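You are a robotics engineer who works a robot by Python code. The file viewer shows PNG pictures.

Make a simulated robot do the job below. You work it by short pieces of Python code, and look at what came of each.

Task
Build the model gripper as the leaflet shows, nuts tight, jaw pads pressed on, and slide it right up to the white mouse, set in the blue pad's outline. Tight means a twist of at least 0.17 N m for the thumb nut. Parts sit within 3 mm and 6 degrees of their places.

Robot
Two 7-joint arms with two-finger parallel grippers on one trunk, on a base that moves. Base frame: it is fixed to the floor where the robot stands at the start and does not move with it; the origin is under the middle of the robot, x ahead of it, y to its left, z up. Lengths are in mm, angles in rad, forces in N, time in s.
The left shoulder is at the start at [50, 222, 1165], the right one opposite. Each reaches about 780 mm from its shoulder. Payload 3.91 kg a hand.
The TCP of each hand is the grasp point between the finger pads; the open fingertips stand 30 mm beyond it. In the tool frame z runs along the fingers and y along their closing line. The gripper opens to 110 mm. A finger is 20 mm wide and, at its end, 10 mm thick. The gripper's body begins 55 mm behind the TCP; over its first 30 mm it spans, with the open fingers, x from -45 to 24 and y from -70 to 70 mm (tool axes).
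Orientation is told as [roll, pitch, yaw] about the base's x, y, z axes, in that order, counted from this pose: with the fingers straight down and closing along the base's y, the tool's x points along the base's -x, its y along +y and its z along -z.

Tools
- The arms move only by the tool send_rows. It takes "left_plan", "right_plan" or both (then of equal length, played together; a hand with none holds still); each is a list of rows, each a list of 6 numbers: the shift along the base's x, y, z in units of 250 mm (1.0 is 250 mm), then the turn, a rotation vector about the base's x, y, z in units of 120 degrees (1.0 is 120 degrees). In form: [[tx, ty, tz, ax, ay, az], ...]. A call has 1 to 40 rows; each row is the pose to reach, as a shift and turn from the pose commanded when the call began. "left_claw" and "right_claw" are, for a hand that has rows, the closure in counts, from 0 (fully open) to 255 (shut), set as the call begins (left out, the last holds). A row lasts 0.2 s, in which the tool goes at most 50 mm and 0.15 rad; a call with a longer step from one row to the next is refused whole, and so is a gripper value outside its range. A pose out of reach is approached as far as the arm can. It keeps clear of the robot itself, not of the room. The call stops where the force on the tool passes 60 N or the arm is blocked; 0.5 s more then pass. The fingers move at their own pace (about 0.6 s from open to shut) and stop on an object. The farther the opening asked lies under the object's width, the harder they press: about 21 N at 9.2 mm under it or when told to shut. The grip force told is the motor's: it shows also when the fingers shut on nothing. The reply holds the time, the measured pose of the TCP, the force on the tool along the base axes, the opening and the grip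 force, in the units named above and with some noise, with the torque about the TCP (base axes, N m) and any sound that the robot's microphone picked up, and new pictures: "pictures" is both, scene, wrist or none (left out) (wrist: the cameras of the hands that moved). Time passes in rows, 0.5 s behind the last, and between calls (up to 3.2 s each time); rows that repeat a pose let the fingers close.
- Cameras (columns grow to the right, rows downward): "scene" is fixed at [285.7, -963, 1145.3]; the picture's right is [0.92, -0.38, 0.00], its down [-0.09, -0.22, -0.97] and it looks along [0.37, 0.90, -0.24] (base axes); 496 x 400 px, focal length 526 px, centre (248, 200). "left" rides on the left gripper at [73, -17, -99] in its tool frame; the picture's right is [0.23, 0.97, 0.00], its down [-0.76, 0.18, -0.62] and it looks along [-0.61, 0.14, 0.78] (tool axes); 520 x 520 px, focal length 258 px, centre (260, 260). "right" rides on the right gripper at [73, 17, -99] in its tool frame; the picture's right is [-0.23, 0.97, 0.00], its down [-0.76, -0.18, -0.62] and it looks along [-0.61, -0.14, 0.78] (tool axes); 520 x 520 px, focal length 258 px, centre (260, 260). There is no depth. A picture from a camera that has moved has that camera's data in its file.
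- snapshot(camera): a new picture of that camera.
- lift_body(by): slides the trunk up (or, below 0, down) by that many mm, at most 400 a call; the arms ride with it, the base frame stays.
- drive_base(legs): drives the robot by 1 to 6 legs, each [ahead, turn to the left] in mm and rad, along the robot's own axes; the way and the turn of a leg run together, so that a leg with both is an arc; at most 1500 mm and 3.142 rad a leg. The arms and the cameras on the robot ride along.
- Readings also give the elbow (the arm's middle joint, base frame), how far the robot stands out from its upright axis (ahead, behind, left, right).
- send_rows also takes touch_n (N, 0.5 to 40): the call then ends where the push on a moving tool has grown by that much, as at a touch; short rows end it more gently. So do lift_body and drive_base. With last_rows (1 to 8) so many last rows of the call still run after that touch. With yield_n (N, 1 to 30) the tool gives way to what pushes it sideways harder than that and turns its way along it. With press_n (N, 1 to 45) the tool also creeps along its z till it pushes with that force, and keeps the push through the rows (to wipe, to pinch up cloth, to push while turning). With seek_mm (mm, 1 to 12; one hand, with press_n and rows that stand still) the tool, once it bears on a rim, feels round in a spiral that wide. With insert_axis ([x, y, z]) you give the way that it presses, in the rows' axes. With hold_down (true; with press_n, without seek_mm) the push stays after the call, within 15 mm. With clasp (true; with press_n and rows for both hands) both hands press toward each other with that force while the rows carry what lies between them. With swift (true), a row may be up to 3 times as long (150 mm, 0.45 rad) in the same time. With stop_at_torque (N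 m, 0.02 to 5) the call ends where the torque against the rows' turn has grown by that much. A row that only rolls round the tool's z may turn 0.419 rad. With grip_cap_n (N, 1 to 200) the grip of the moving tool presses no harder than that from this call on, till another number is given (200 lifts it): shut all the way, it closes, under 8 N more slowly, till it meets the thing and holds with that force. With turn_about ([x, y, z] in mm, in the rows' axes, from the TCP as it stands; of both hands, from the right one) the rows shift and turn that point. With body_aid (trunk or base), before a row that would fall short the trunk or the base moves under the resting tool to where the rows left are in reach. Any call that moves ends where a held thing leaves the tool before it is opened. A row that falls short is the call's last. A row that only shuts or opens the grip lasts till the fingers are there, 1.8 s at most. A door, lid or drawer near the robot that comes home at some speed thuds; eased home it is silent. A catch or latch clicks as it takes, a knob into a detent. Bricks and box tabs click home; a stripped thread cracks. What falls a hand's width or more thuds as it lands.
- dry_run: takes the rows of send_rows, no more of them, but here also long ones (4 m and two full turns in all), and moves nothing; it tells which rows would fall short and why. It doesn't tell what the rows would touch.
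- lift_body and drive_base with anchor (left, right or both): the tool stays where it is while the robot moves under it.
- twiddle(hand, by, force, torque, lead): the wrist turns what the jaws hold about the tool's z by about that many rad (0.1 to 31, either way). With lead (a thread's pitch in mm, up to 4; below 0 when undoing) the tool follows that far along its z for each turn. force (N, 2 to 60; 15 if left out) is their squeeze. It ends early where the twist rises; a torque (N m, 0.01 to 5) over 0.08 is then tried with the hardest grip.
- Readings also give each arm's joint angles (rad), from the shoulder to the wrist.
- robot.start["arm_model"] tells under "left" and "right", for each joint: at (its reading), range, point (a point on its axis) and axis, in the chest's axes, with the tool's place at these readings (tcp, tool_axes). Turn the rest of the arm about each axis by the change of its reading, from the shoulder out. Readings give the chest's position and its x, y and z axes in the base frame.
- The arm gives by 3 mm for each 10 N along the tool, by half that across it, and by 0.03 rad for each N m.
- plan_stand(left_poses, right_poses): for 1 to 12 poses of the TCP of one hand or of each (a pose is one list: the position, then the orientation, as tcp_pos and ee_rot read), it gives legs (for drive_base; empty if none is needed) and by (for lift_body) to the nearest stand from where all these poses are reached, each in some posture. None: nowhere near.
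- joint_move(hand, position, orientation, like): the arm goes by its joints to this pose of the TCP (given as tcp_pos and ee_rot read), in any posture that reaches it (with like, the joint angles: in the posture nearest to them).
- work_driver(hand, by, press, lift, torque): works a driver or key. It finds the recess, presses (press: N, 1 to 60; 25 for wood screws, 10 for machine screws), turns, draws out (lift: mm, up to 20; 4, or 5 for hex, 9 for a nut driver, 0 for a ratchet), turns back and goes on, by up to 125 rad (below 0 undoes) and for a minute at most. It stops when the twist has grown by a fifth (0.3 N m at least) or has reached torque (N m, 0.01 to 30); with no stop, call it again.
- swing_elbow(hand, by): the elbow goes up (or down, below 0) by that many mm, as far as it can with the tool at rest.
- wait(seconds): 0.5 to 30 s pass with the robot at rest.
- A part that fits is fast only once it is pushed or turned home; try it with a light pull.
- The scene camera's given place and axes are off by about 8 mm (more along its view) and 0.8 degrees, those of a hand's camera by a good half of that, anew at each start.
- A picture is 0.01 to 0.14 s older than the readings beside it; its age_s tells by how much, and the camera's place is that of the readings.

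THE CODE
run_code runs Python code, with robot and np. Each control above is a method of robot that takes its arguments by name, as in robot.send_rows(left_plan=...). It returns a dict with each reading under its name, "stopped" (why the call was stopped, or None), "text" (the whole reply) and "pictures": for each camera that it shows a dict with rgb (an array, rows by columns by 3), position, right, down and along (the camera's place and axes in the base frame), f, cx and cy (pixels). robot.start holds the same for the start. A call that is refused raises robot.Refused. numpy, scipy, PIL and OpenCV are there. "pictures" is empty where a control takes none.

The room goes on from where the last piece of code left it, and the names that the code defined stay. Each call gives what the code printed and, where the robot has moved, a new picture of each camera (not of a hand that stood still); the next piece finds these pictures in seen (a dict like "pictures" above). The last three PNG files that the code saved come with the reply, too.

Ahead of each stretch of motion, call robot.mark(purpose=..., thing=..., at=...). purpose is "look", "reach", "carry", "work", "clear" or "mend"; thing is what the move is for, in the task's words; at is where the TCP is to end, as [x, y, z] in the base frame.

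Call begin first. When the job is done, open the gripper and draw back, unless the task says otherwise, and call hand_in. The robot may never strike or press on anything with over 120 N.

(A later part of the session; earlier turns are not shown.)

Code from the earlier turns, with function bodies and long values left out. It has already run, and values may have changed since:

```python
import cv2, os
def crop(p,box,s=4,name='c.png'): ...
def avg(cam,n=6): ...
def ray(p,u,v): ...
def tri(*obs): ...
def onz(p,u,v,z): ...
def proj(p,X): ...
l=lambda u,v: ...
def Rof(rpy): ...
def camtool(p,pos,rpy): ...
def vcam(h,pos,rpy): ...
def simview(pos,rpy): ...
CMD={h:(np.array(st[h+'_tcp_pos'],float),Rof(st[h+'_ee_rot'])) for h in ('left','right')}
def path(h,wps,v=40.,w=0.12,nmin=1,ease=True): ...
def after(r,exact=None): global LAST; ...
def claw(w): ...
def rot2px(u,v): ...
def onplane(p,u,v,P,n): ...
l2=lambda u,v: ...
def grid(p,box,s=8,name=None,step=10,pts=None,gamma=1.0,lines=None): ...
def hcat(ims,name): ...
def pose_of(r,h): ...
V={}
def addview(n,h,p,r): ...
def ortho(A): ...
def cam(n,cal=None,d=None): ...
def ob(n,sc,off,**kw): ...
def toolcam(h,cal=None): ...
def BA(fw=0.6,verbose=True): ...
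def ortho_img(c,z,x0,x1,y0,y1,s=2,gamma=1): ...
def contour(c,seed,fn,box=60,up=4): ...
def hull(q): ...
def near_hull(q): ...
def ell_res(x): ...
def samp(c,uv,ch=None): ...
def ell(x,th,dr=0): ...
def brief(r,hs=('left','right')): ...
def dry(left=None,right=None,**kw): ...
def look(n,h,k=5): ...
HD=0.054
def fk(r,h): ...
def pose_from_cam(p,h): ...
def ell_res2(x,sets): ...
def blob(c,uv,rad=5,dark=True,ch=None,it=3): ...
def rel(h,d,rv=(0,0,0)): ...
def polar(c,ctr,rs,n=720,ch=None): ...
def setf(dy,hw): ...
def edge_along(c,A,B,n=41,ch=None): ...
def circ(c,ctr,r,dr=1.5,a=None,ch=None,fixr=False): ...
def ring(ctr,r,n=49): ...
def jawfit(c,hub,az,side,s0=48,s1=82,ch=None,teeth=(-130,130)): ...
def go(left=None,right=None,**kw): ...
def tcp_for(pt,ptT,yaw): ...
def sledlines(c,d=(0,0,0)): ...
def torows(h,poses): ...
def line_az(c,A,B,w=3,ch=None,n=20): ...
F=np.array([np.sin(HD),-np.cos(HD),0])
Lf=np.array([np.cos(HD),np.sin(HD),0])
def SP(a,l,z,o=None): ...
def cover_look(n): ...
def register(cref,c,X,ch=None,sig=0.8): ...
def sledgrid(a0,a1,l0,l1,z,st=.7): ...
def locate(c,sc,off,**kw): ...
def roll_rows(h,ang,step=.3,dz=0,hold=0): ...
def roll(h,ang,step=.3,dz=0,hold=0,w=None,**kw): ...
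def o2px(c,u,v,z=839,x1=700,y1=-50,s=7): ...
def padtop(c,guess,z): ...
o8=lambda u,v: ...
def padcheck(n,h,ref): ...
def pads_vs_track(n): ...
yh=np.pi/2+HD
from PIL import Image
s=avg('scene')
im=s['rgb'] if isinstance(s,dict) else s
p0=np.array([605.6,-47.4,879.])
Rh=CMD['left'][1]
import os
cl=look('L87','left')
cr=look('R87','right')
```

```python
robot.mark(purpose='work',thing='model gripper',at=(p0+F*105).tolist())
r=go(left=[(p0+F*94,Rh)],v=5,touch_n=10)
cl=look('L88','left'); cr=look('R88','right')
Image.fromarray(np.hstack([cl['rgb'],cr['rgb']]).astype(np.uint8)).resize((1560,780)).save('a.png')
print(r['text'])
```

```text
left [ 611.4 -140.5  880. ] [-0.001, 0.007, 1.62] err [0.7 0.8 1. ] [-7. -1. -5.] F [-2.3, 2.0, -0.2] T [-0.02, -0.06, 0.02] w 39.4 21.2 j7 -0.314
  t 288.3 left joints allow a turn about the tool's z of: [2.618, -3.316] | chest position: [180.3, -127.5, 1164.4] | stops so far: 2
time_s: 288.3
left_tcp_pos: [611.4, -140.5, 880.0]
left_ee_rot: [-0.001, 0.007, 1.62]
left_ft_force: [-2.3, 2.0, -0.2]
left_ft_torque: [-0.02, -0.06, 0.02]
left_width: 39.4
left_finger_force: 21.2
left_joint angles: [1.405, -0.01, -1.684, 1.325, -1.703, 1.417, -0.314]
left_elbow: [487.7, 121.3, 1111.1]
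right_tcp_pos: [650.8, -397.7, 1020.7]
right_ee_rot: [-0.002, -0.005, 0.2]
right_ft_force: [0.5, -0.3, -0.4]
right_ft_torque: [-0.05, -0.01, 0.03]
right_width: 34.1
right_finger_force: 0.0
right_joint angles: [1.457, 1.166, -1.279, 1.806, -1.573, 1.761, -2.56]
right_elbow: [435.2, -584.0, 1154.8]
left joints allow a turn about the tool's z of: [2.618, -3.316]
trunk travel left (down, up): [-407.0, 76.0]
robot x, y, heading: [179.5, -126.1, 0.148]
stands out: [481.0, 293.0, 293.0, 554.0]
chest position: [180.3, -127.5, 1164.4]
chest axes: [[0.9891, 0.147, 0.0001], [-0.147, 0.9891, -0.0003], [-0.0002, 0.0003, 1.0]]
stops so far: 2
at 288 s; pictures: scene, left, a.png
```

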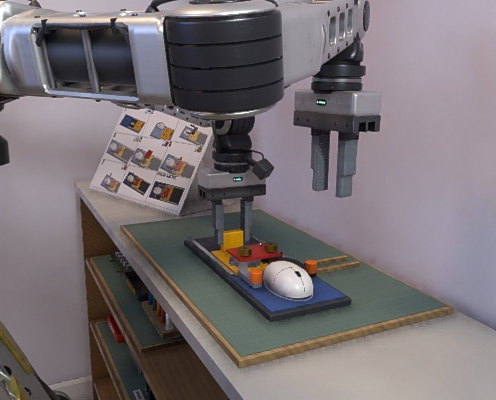

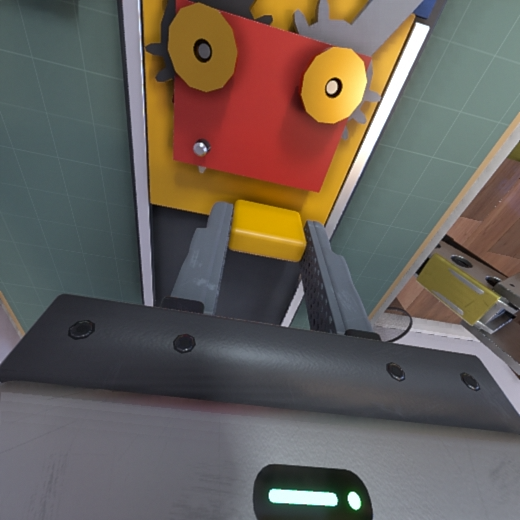

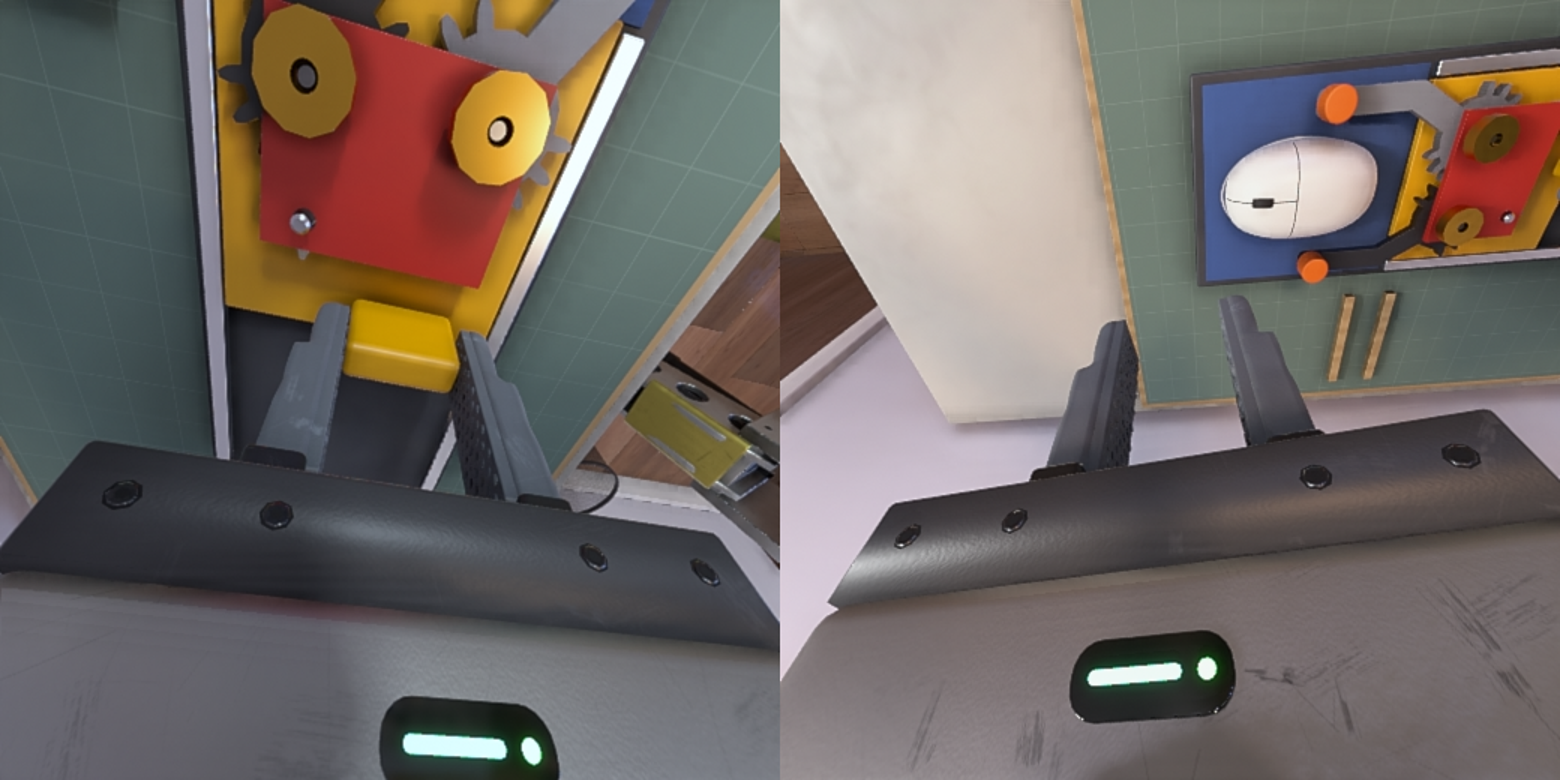

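```python
a=ortho_img(cr,831,560,710,-390,-150,6,0.8); a.save('a.png')
for g in [(684,-299),(588,-304.5)]:
    print(padtop(cr,g,855))
ims=[Image.fromarray(np.clip(cam(n)['rgb'],0,255).astype(np.uint8)).resize((390,390)) for n in ['L0','L1','L2','L3','L4','L5','L6','L7']]
W=Image.new('RGB',(1560,780))
for i,m in enumerate(ims): W.paste(m,((i%4)*390,(i//4)*390))
W.save('b.png')
```

```text
(array([ 683.26, -297.29,  855.  ]), np.float64(8.887527159761014), np.float64(0.018460535495215424))
(array([ 587.873, -302.804,  855.   ]), np.float64(8.899007654771825), np.float64(0.028961363681174745))
at 288 s; pictures: a.png, b.png
```

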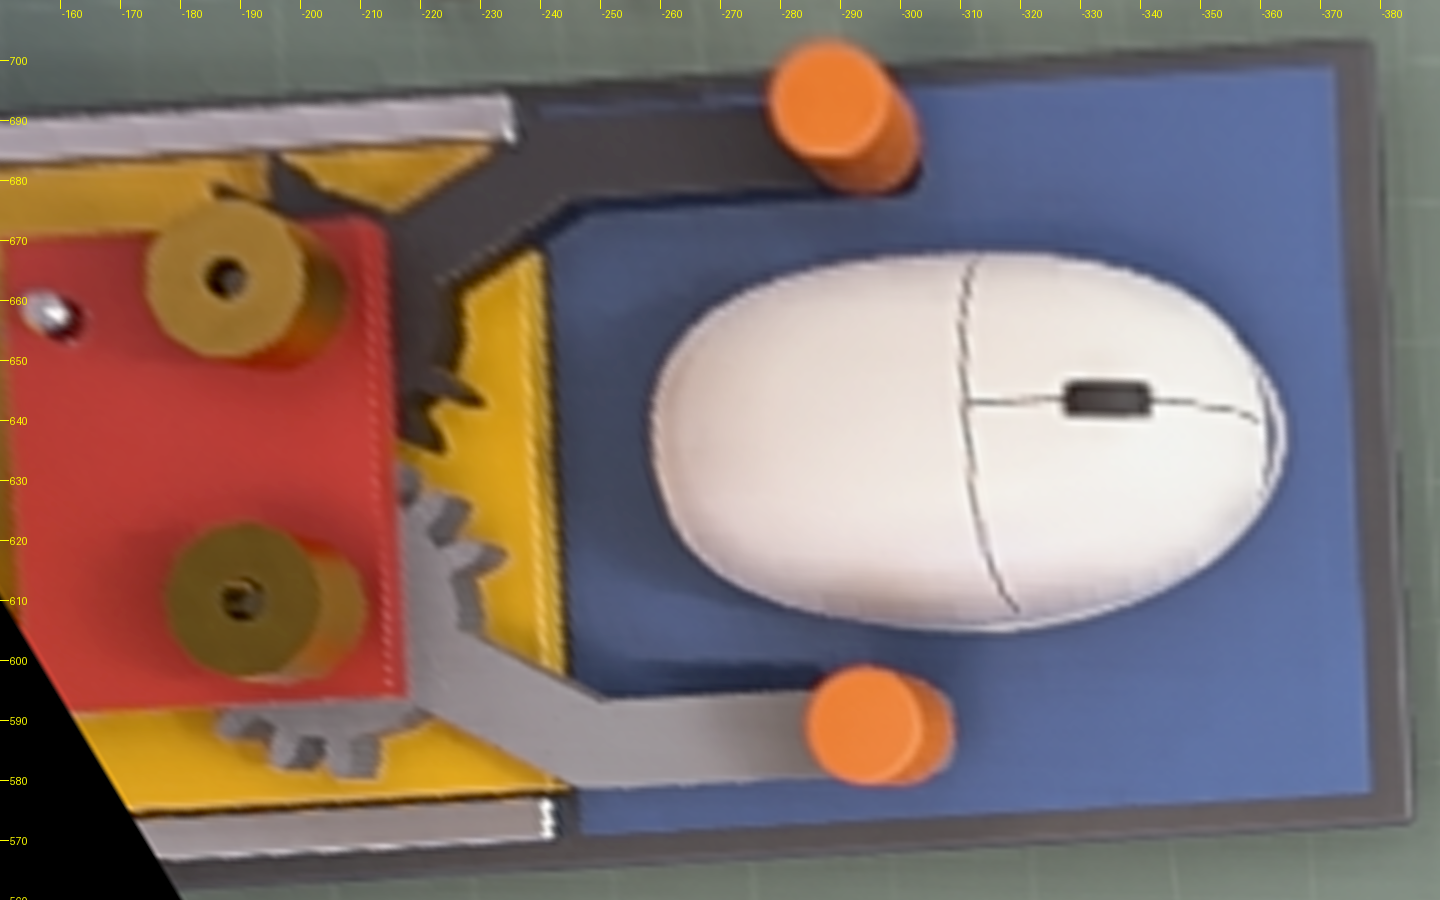

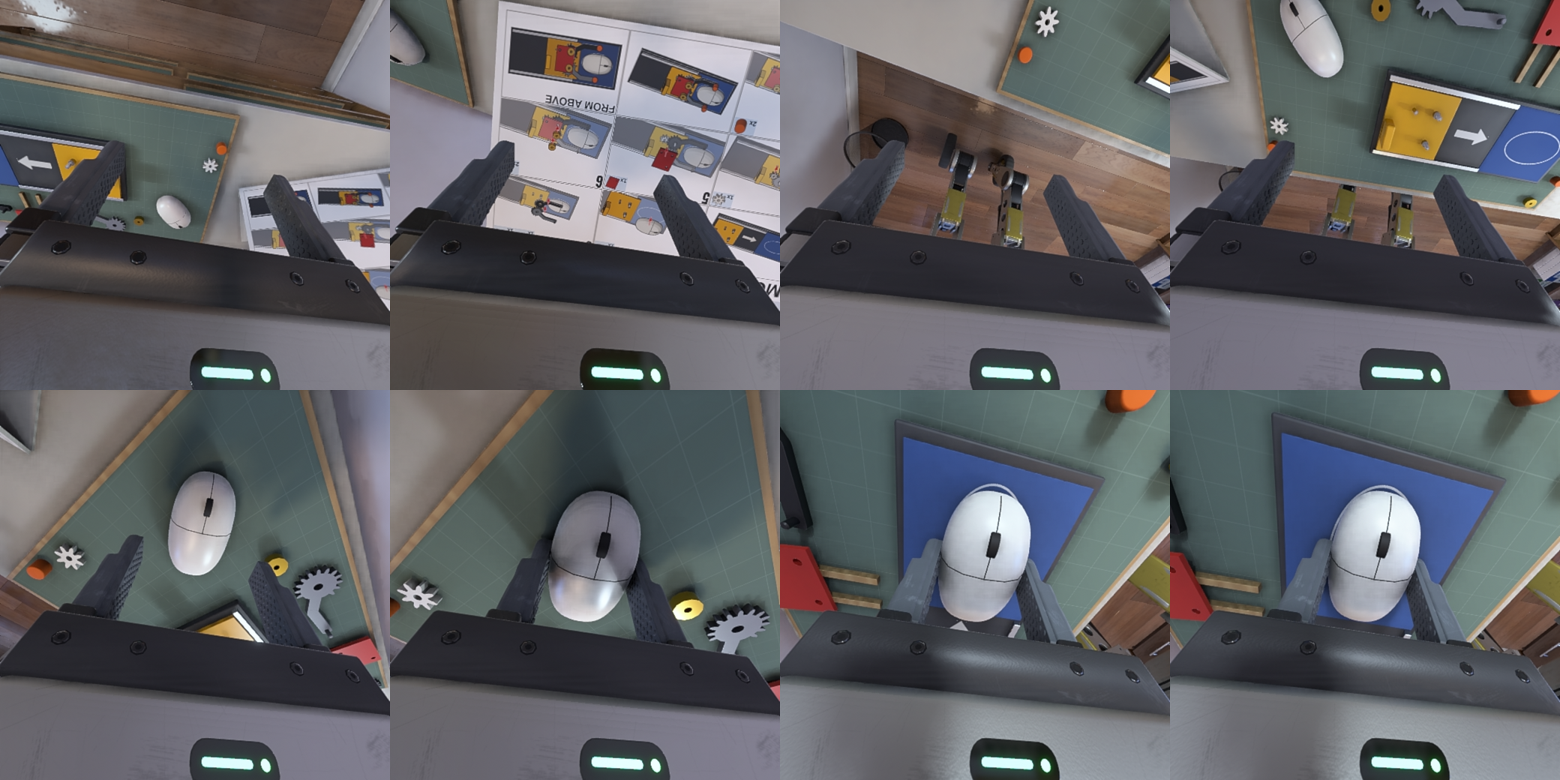

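```python
c1=cam('L1')
im=np.clip(c1['rgb'],0,255).astype(np.uint8)
Image.fromarray(im[20:140,140:330]).resize((190*8,120*8),Image.BICUBIC).save('b.png')
```

```text
at 288 s; pictures: b.png
```

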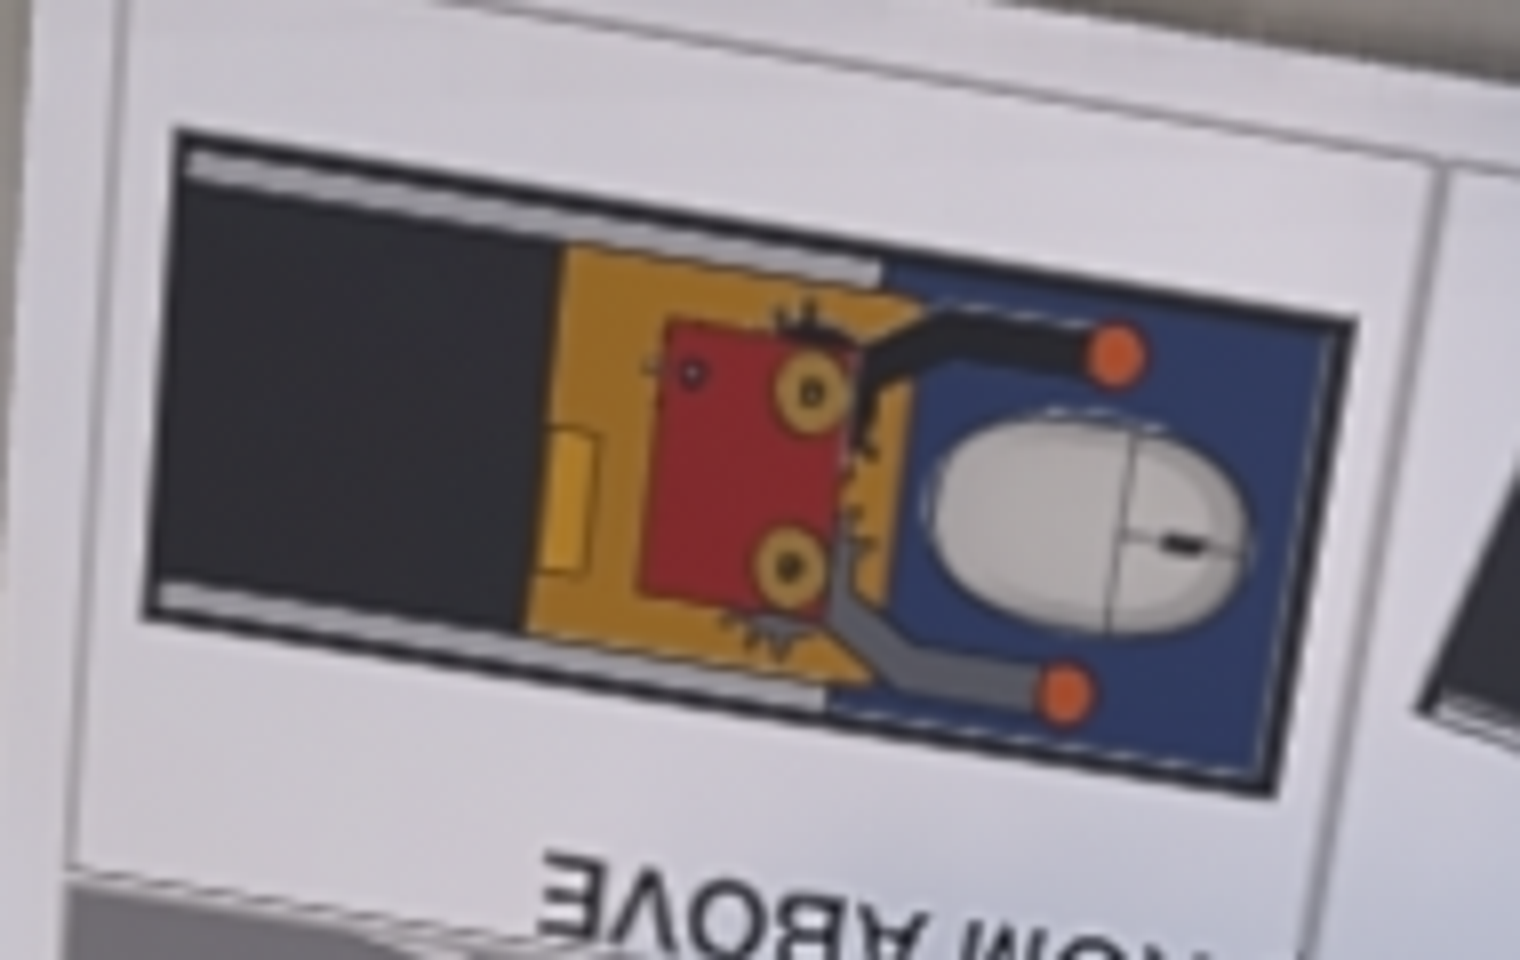

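```python
r=go(left=[(p0+F*107.5-Lf*0.4,Rh)],v=2,touch_n=5)
print(r['stopped'])
cl=look('L89','left'); cr=look('R89','right')
a=ortho_img(cr,831,560,710,-390,-150,6,0.8); a.save('a.png')
for g in [(684,-309.5),(588.5,-315)]:
    print(padtop(cr,g,855))
print((CMD['left'][0]-p0)@F)
print(r['text'][:400])
```

```text
left [ 610.  -152.8  879.2] [-0.001, 0.007, 1.62] err [-1.   2.   0.2] [-7. -1. -5.] F [3.0, 1.8, 0.0] T [0.01, 0.03, -0.06] w 39.4 21.1 j7 -0.312
  t 290.1 left joints allow a turn about the tool's z of: [2.618, -3.316] | chest position: [180.8, -127.6, 1164.4] | stops so far: 2
None
(array([ 684.115, -310.049,  855.   ]), np.float64(8.844774123345735), np.float64(0.07793017335987251))
(array([ 588.66 , -315.595,  855.   ]), np.float64(8.888233153629015), np.float64(0.031090807305877988))
107.49999999999999
time_s: 290.1
left_tcp_pos: [610.0, -152.8, 879.2]
left_ee_rot: [-0.001, 0.007, 1.62]
left_ft_force: [3.0, 1.8, 0.0]
left_ft_torque: [0.01, 0.03, -0.06]
left_width: 39.4
left_finger_force: 21.1
left_joint angles: [1.403, -0.052, -1.682, 1.285, -1.702, 1.419, -0.312]
left_elbow: [492.6, 109.1, 1112.3]
right_tcp_pos: [651.2, -397.8, 1020.4]
right_ee_rot: [-0.002, -0.005, 0.2]
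right_ft_force: [0.8, -
at 290 s; pictures: scene, left, a.png
```

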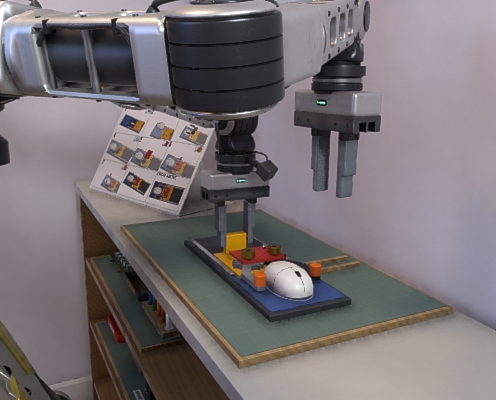

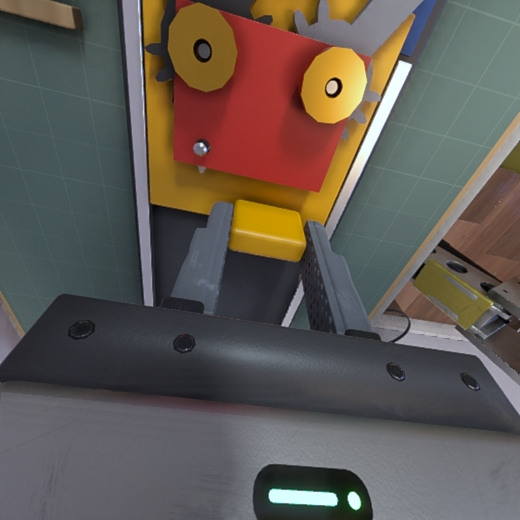

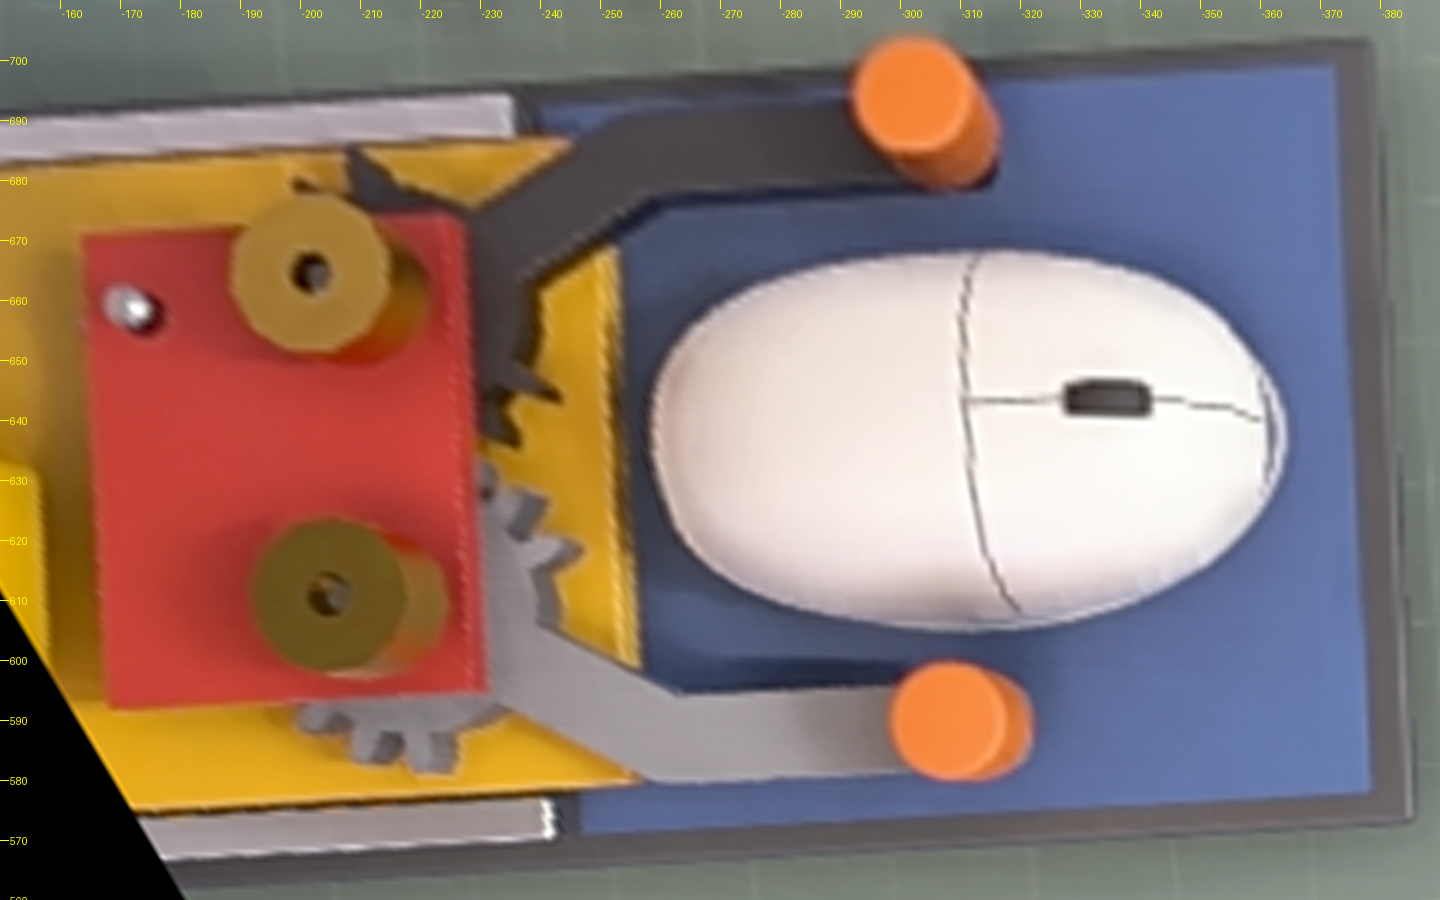

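```python
# leaflet rectified by base plate corners
src=np.array([[174,125],[1358,320],[1277,800],[141,619]],float)/8+[140,20]
# real base plate corners from the right camera (front) and earlier left view (rear)
b=ortho_img(cr,823.8,560,710,-395,-225,8,0.8); b.save('c.png')
L,Wd=340.,130.
dst=np.array([[0,0],[L,0],[L,Wd],[0,Wd]],float)
H=cv2.getPerspectiveTransform(dst.astype(np.float32),src.astype(np.float32))
s=4.4
u,v=np.meshgrid((np.arange(int(360*s))+.5)/s-10,(np.arange(int(150*s))+.5)/s-10)
q=np.stack([u,v,np.ones_like(u)],-1)@H.T; q=q[...,:2]/q[...,2:]
o=cv2.remap(im,(q[...,0]-.5).astype(np.float32),(q[...,1]-.5).astype(np.float32),cv2.INTER_CUBIC)
from PIL import ImageDraw
O=Image.fromarray(o);d=ImageDraw.Draw(O)
for x in range(0,341,10):
    d.line([((x+10)*s,0),((x+10)*s,12)],fill=(0,0,0));d.text(((x+10)*s+1,12),str(x),fill=(0,0,0))
O.save('b.png')
a=ortho_img(cl,831,555,700,-275,-125,8,0.8); a.save('a.png')
```

```text
at 290 s; pictures: c.png, b.png, a.png
```

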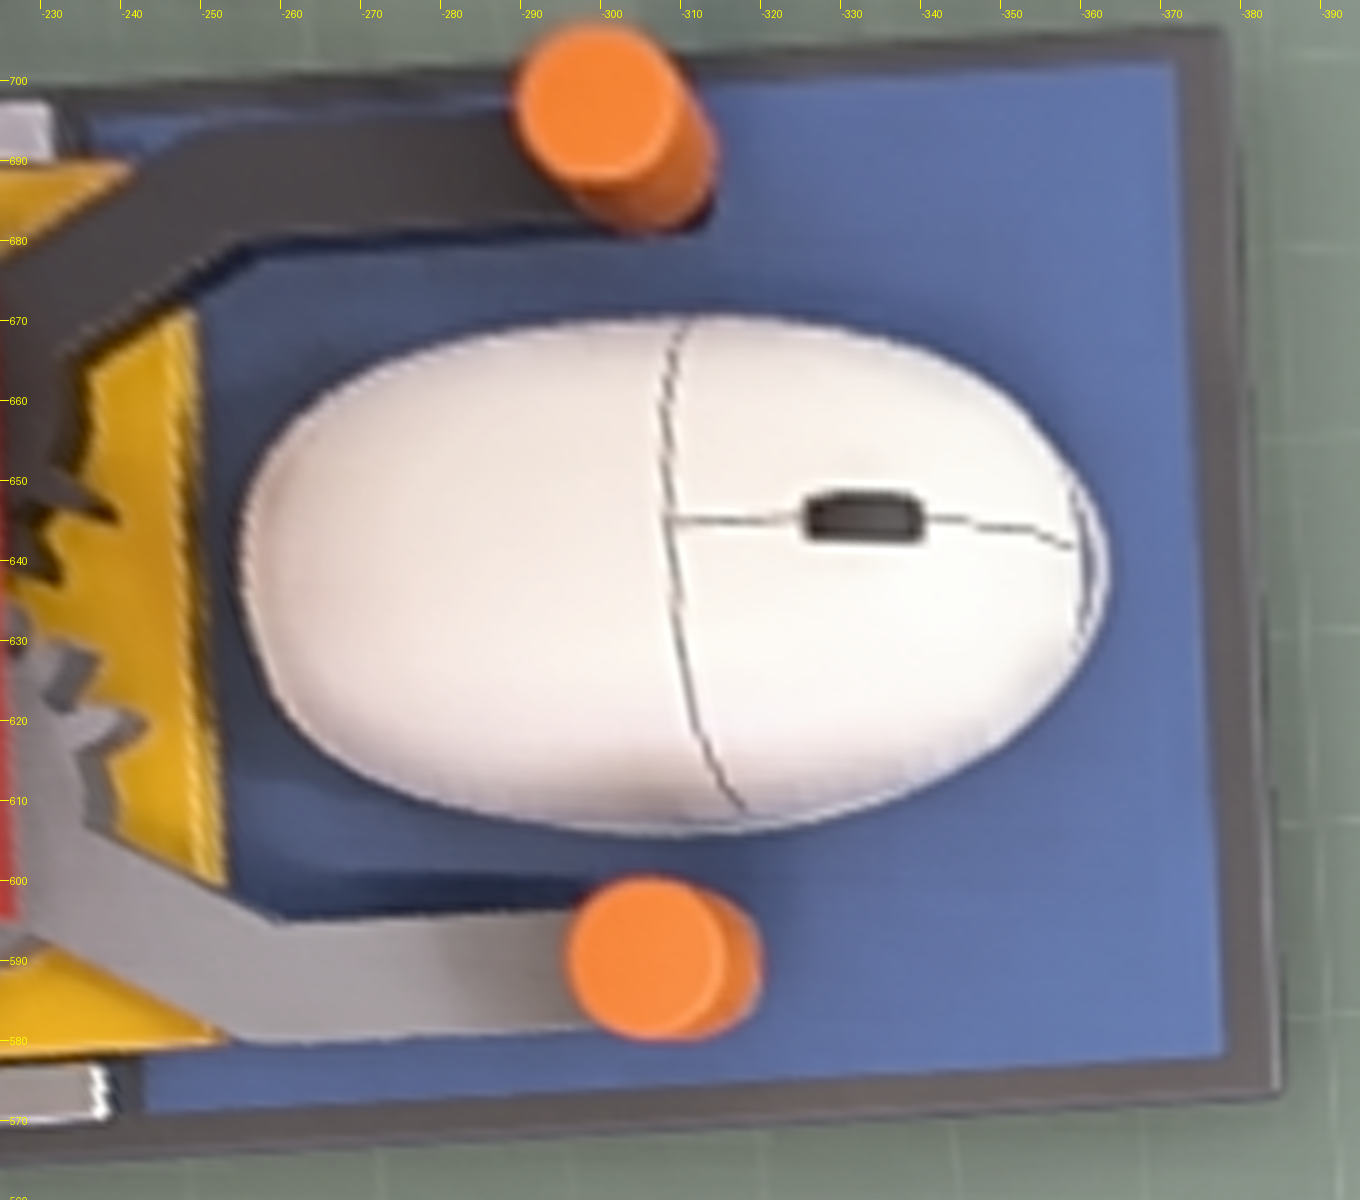

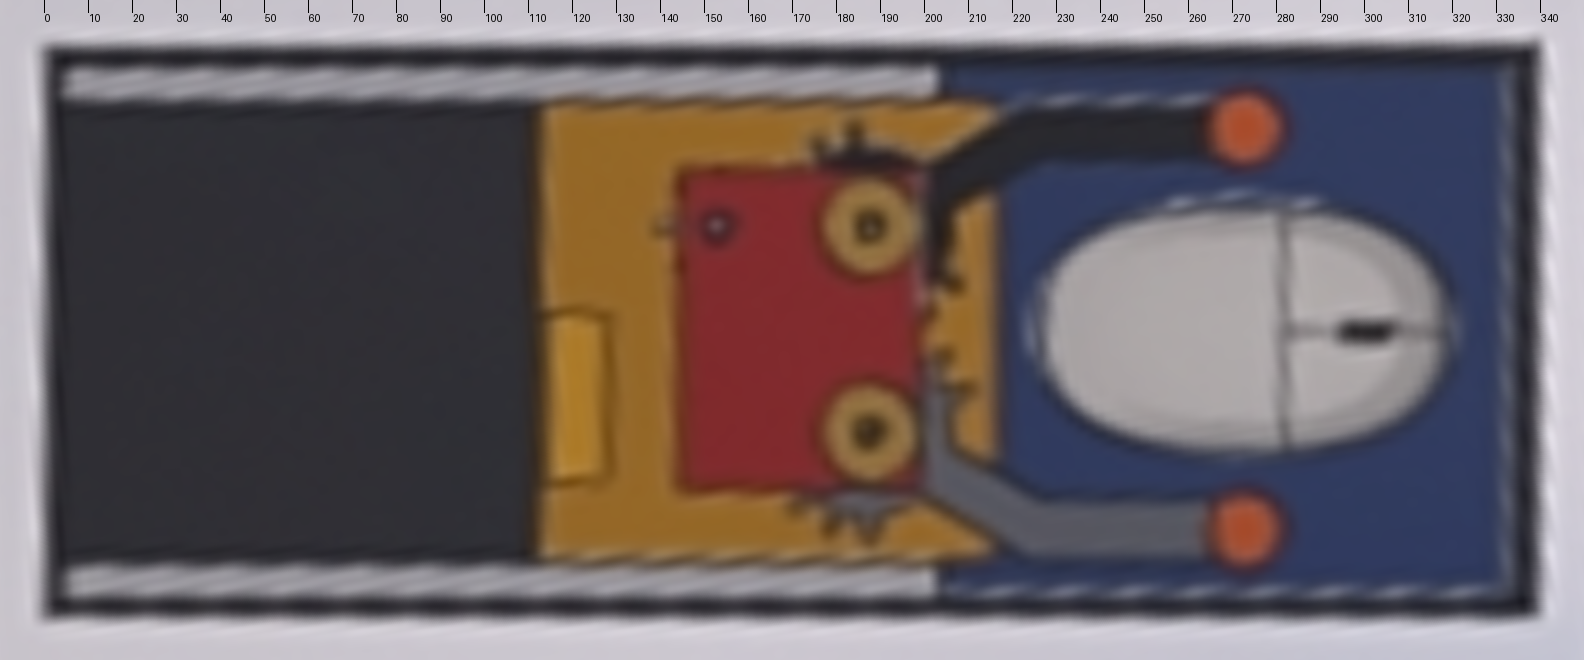

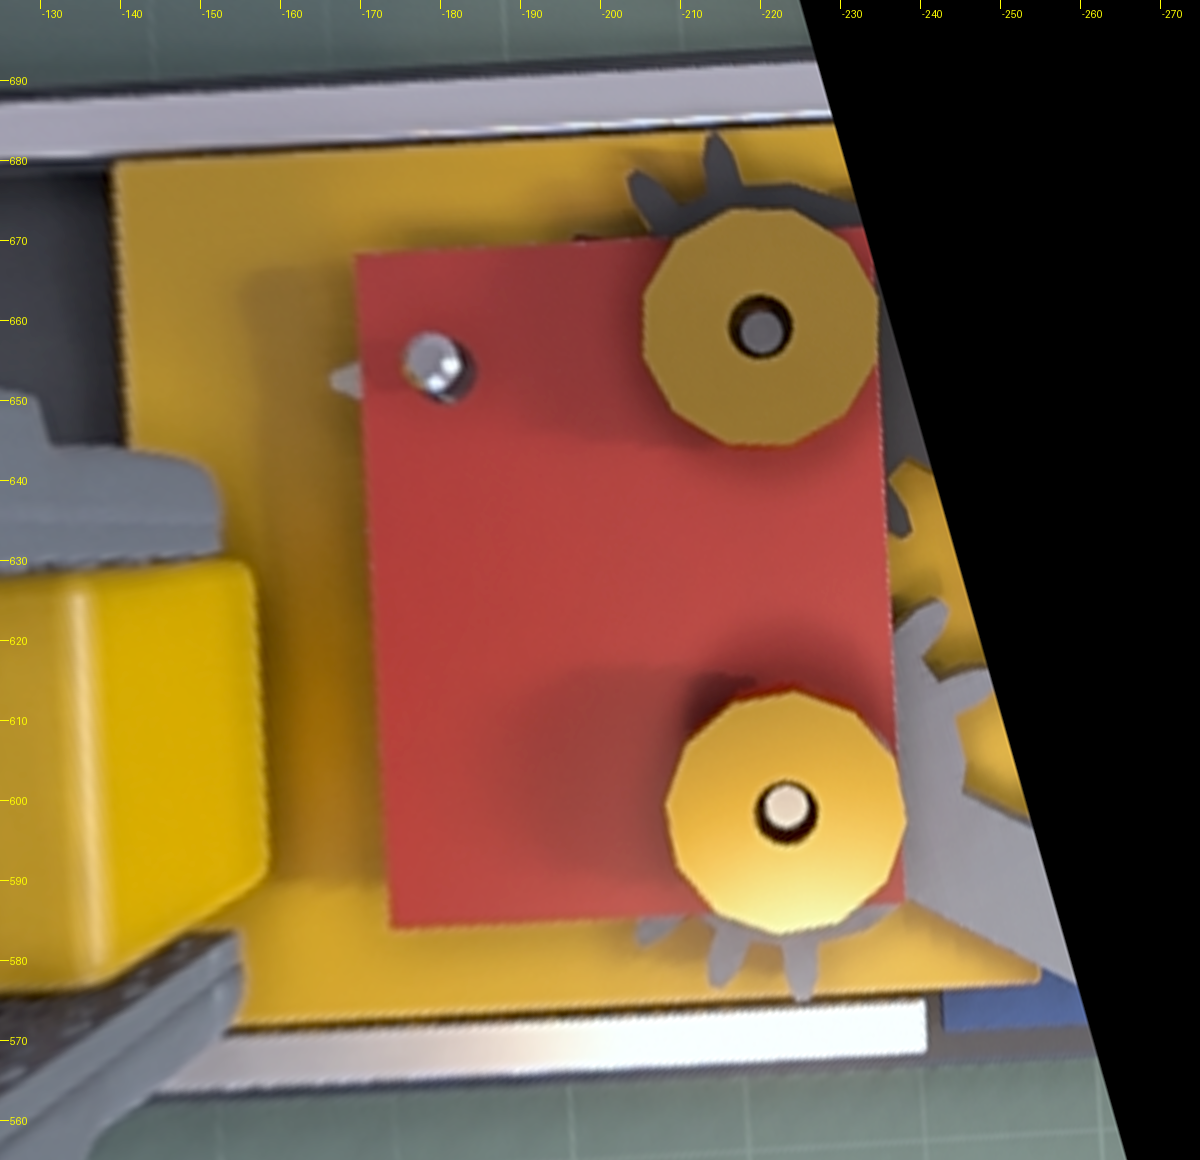

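```python
pc=CMD['left'][0].copy()
pe=pc+np.array([-45,45,135.])
robot.mark(purpose='clear',thing='model gripper',at=pe.tolist())
r=go(left=[(pc,Rh)],lw=62,nmin=2)
r=go(left=[(pc+[0,0,55.],Rh),(pe,Rh)],right=[CMD['right'],CMD['right']],lw=100,rw=100,v=30)
cl=look('L90','left'); cr=look('R90','right')
a=ortho_img(cr,831,560,710,-390,-150,6,0.8); a.save('a.png')
for g in [(684,-309.5),(588.5,-315)]:
    print(padtop(cr,g,855))
s=avg('scene')
Image.fromarray(np.clip(s['rgb'][170:380,110:470],0,255).astype(np.uint8)).resize((1440,840),Image.LANCZOS).save('b.png')
```

```text
left [ 608.4 -154.1  878.4] [0.0, 0.007, 1.62] err [-2.6  0.7 -0.6] [-7. -0. -5.] F [0.0, -0.4, -0.2] T [0.0, 0.04, 0.01] w 62.7 0.0 j7 -0.309
  t 290.9 left_mean force: [1.15, 0.4, 0.13] | right_mean force: [-0.01, -0.29, 0.31] | left joints allow a turn about the tool's z of: [2.618, -3.316] | chest position: [180.4, -127.8, 1164.4] | stops so far: 2
left [ 565.5 -110.  1013. ] [-0.001, 0.009, 1.62] err [-0.5 -0.2 -1. ] [-9. -1. -5.] F [-0.5, -0.4, -0.2] T [-0.01, 0.02, -0.01] w 99.4 0.0 j7 -0.154
right [ 650.8 -397.9 1020.5] [-0.002, -0.005, 0.2] err [0.8 2.1 0.5] [-1. -5. -0.] F [0.1, 0.0, -0.4] T [-0.01, -0.02, 0.0] w 99.8 0.1 j7 -2.562
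  t 292.7 left joints allow a turn about the tool's z of: [2.793, -3.142] | right joints allow a turn about the tool's z of: [5.411, -0.349] | chest position: [180.4, -127.7, 1164.4] | stops so far: 2
(array([ 684.005, -310.207,  855.   ]), np.float64(8.889467926615344), np.float64(0.08581734838175414))
(array([ 588.637, -315.726,  855.   ]), np.float64(8.88071417261065), np.float64(0.03466412694077903))
at 293 s; pictures: scene, right, left, a.png, b.png
```

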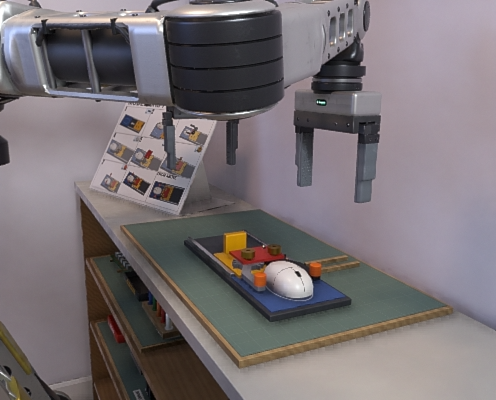

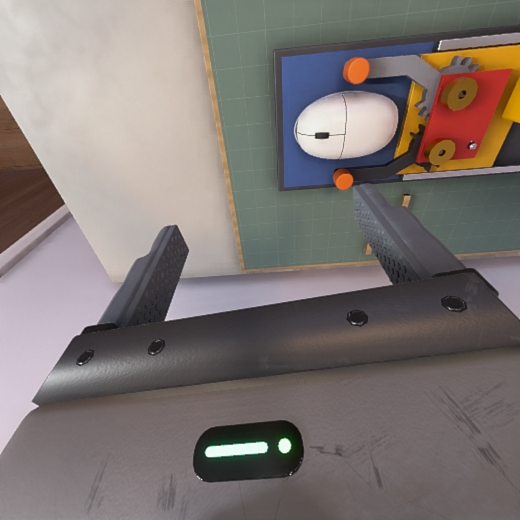

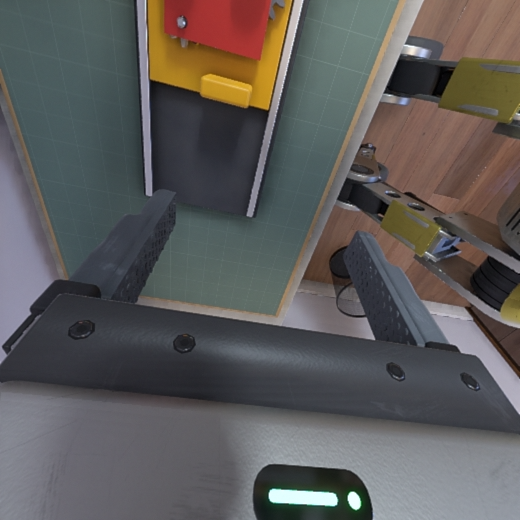

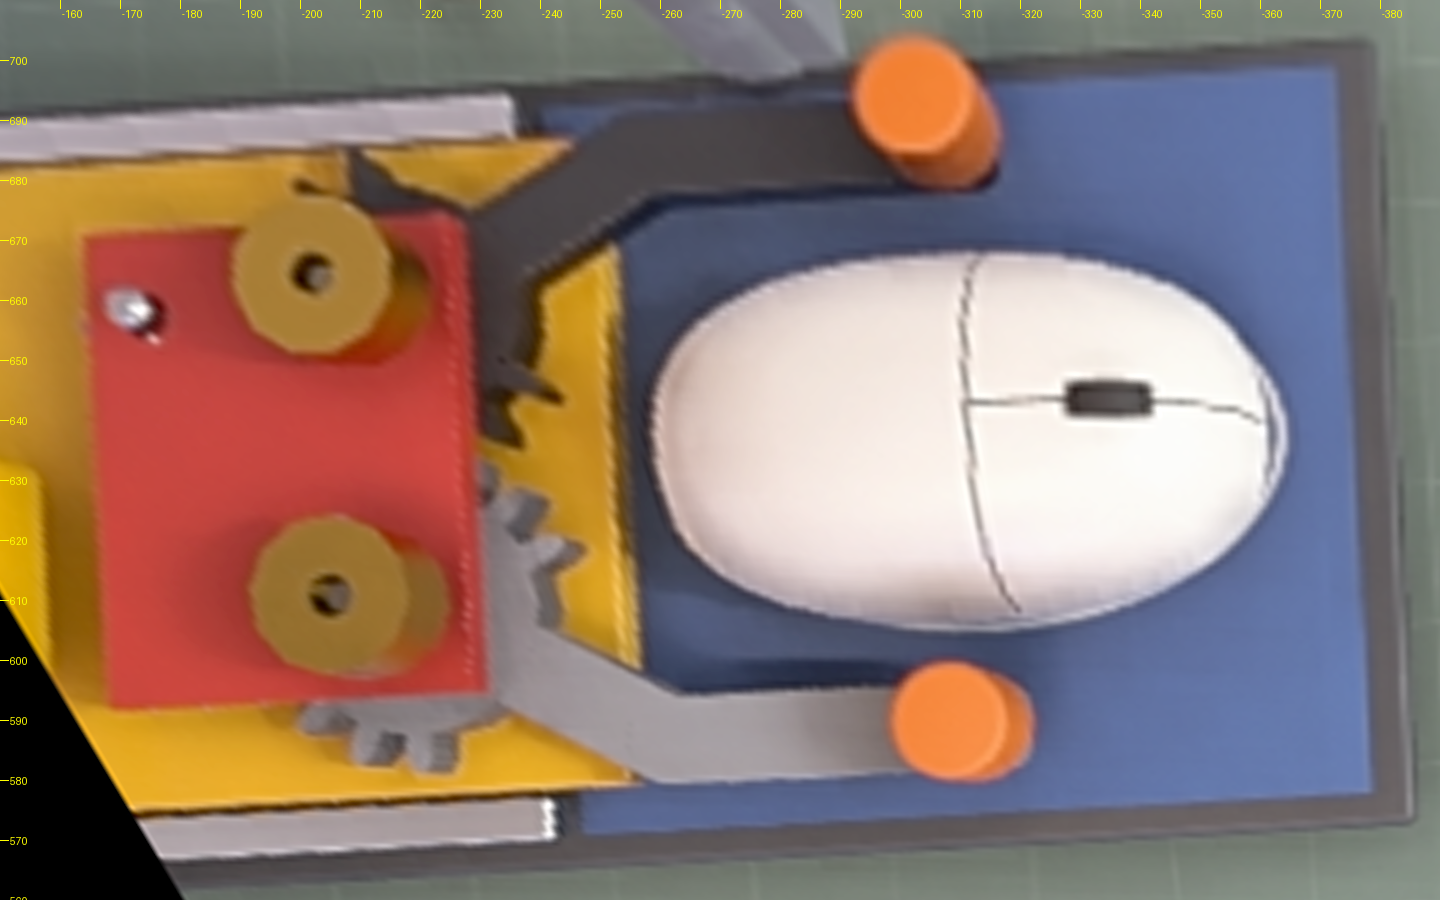

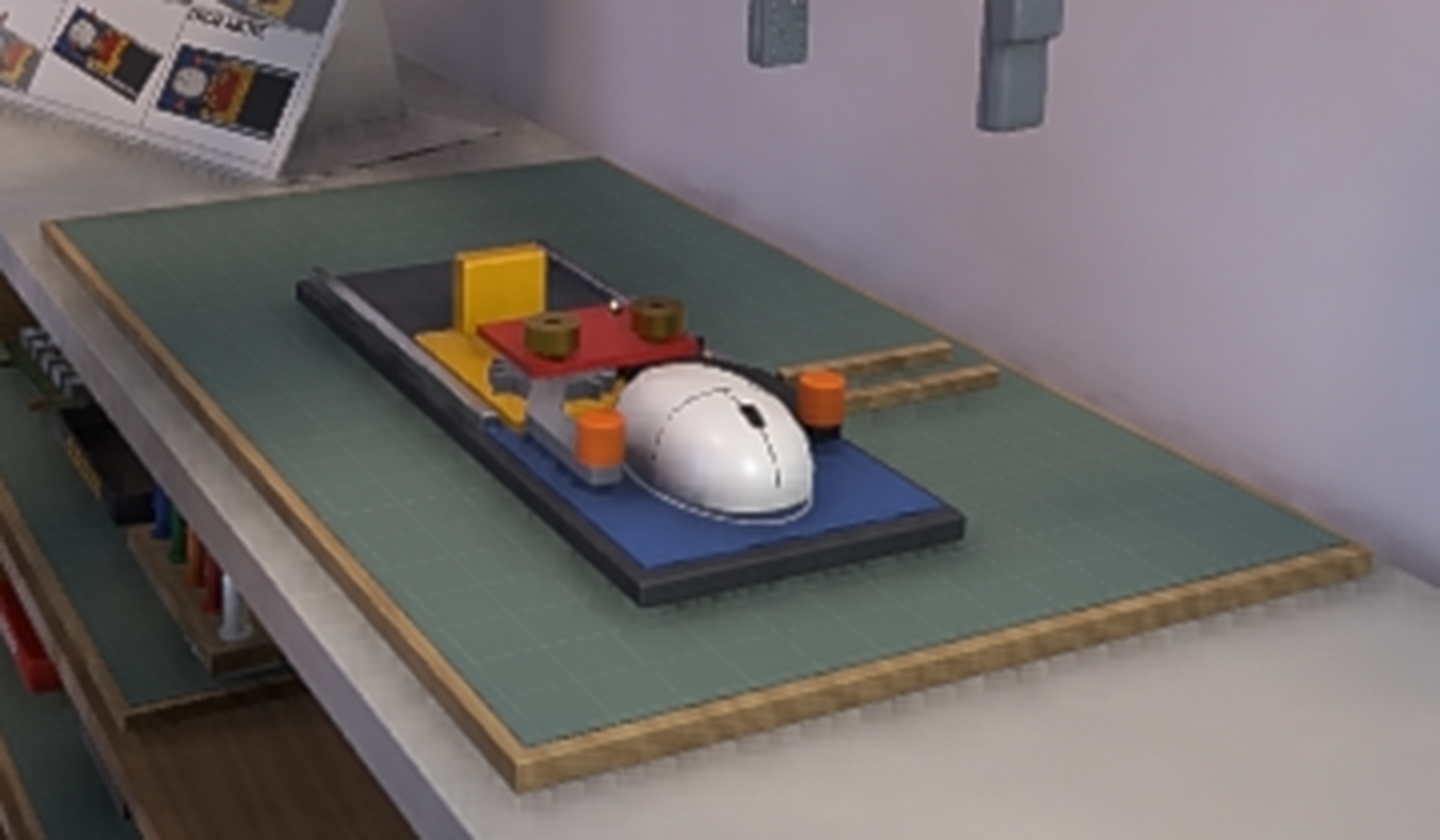

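Request:
hand_in()

```text
Handed in.
```

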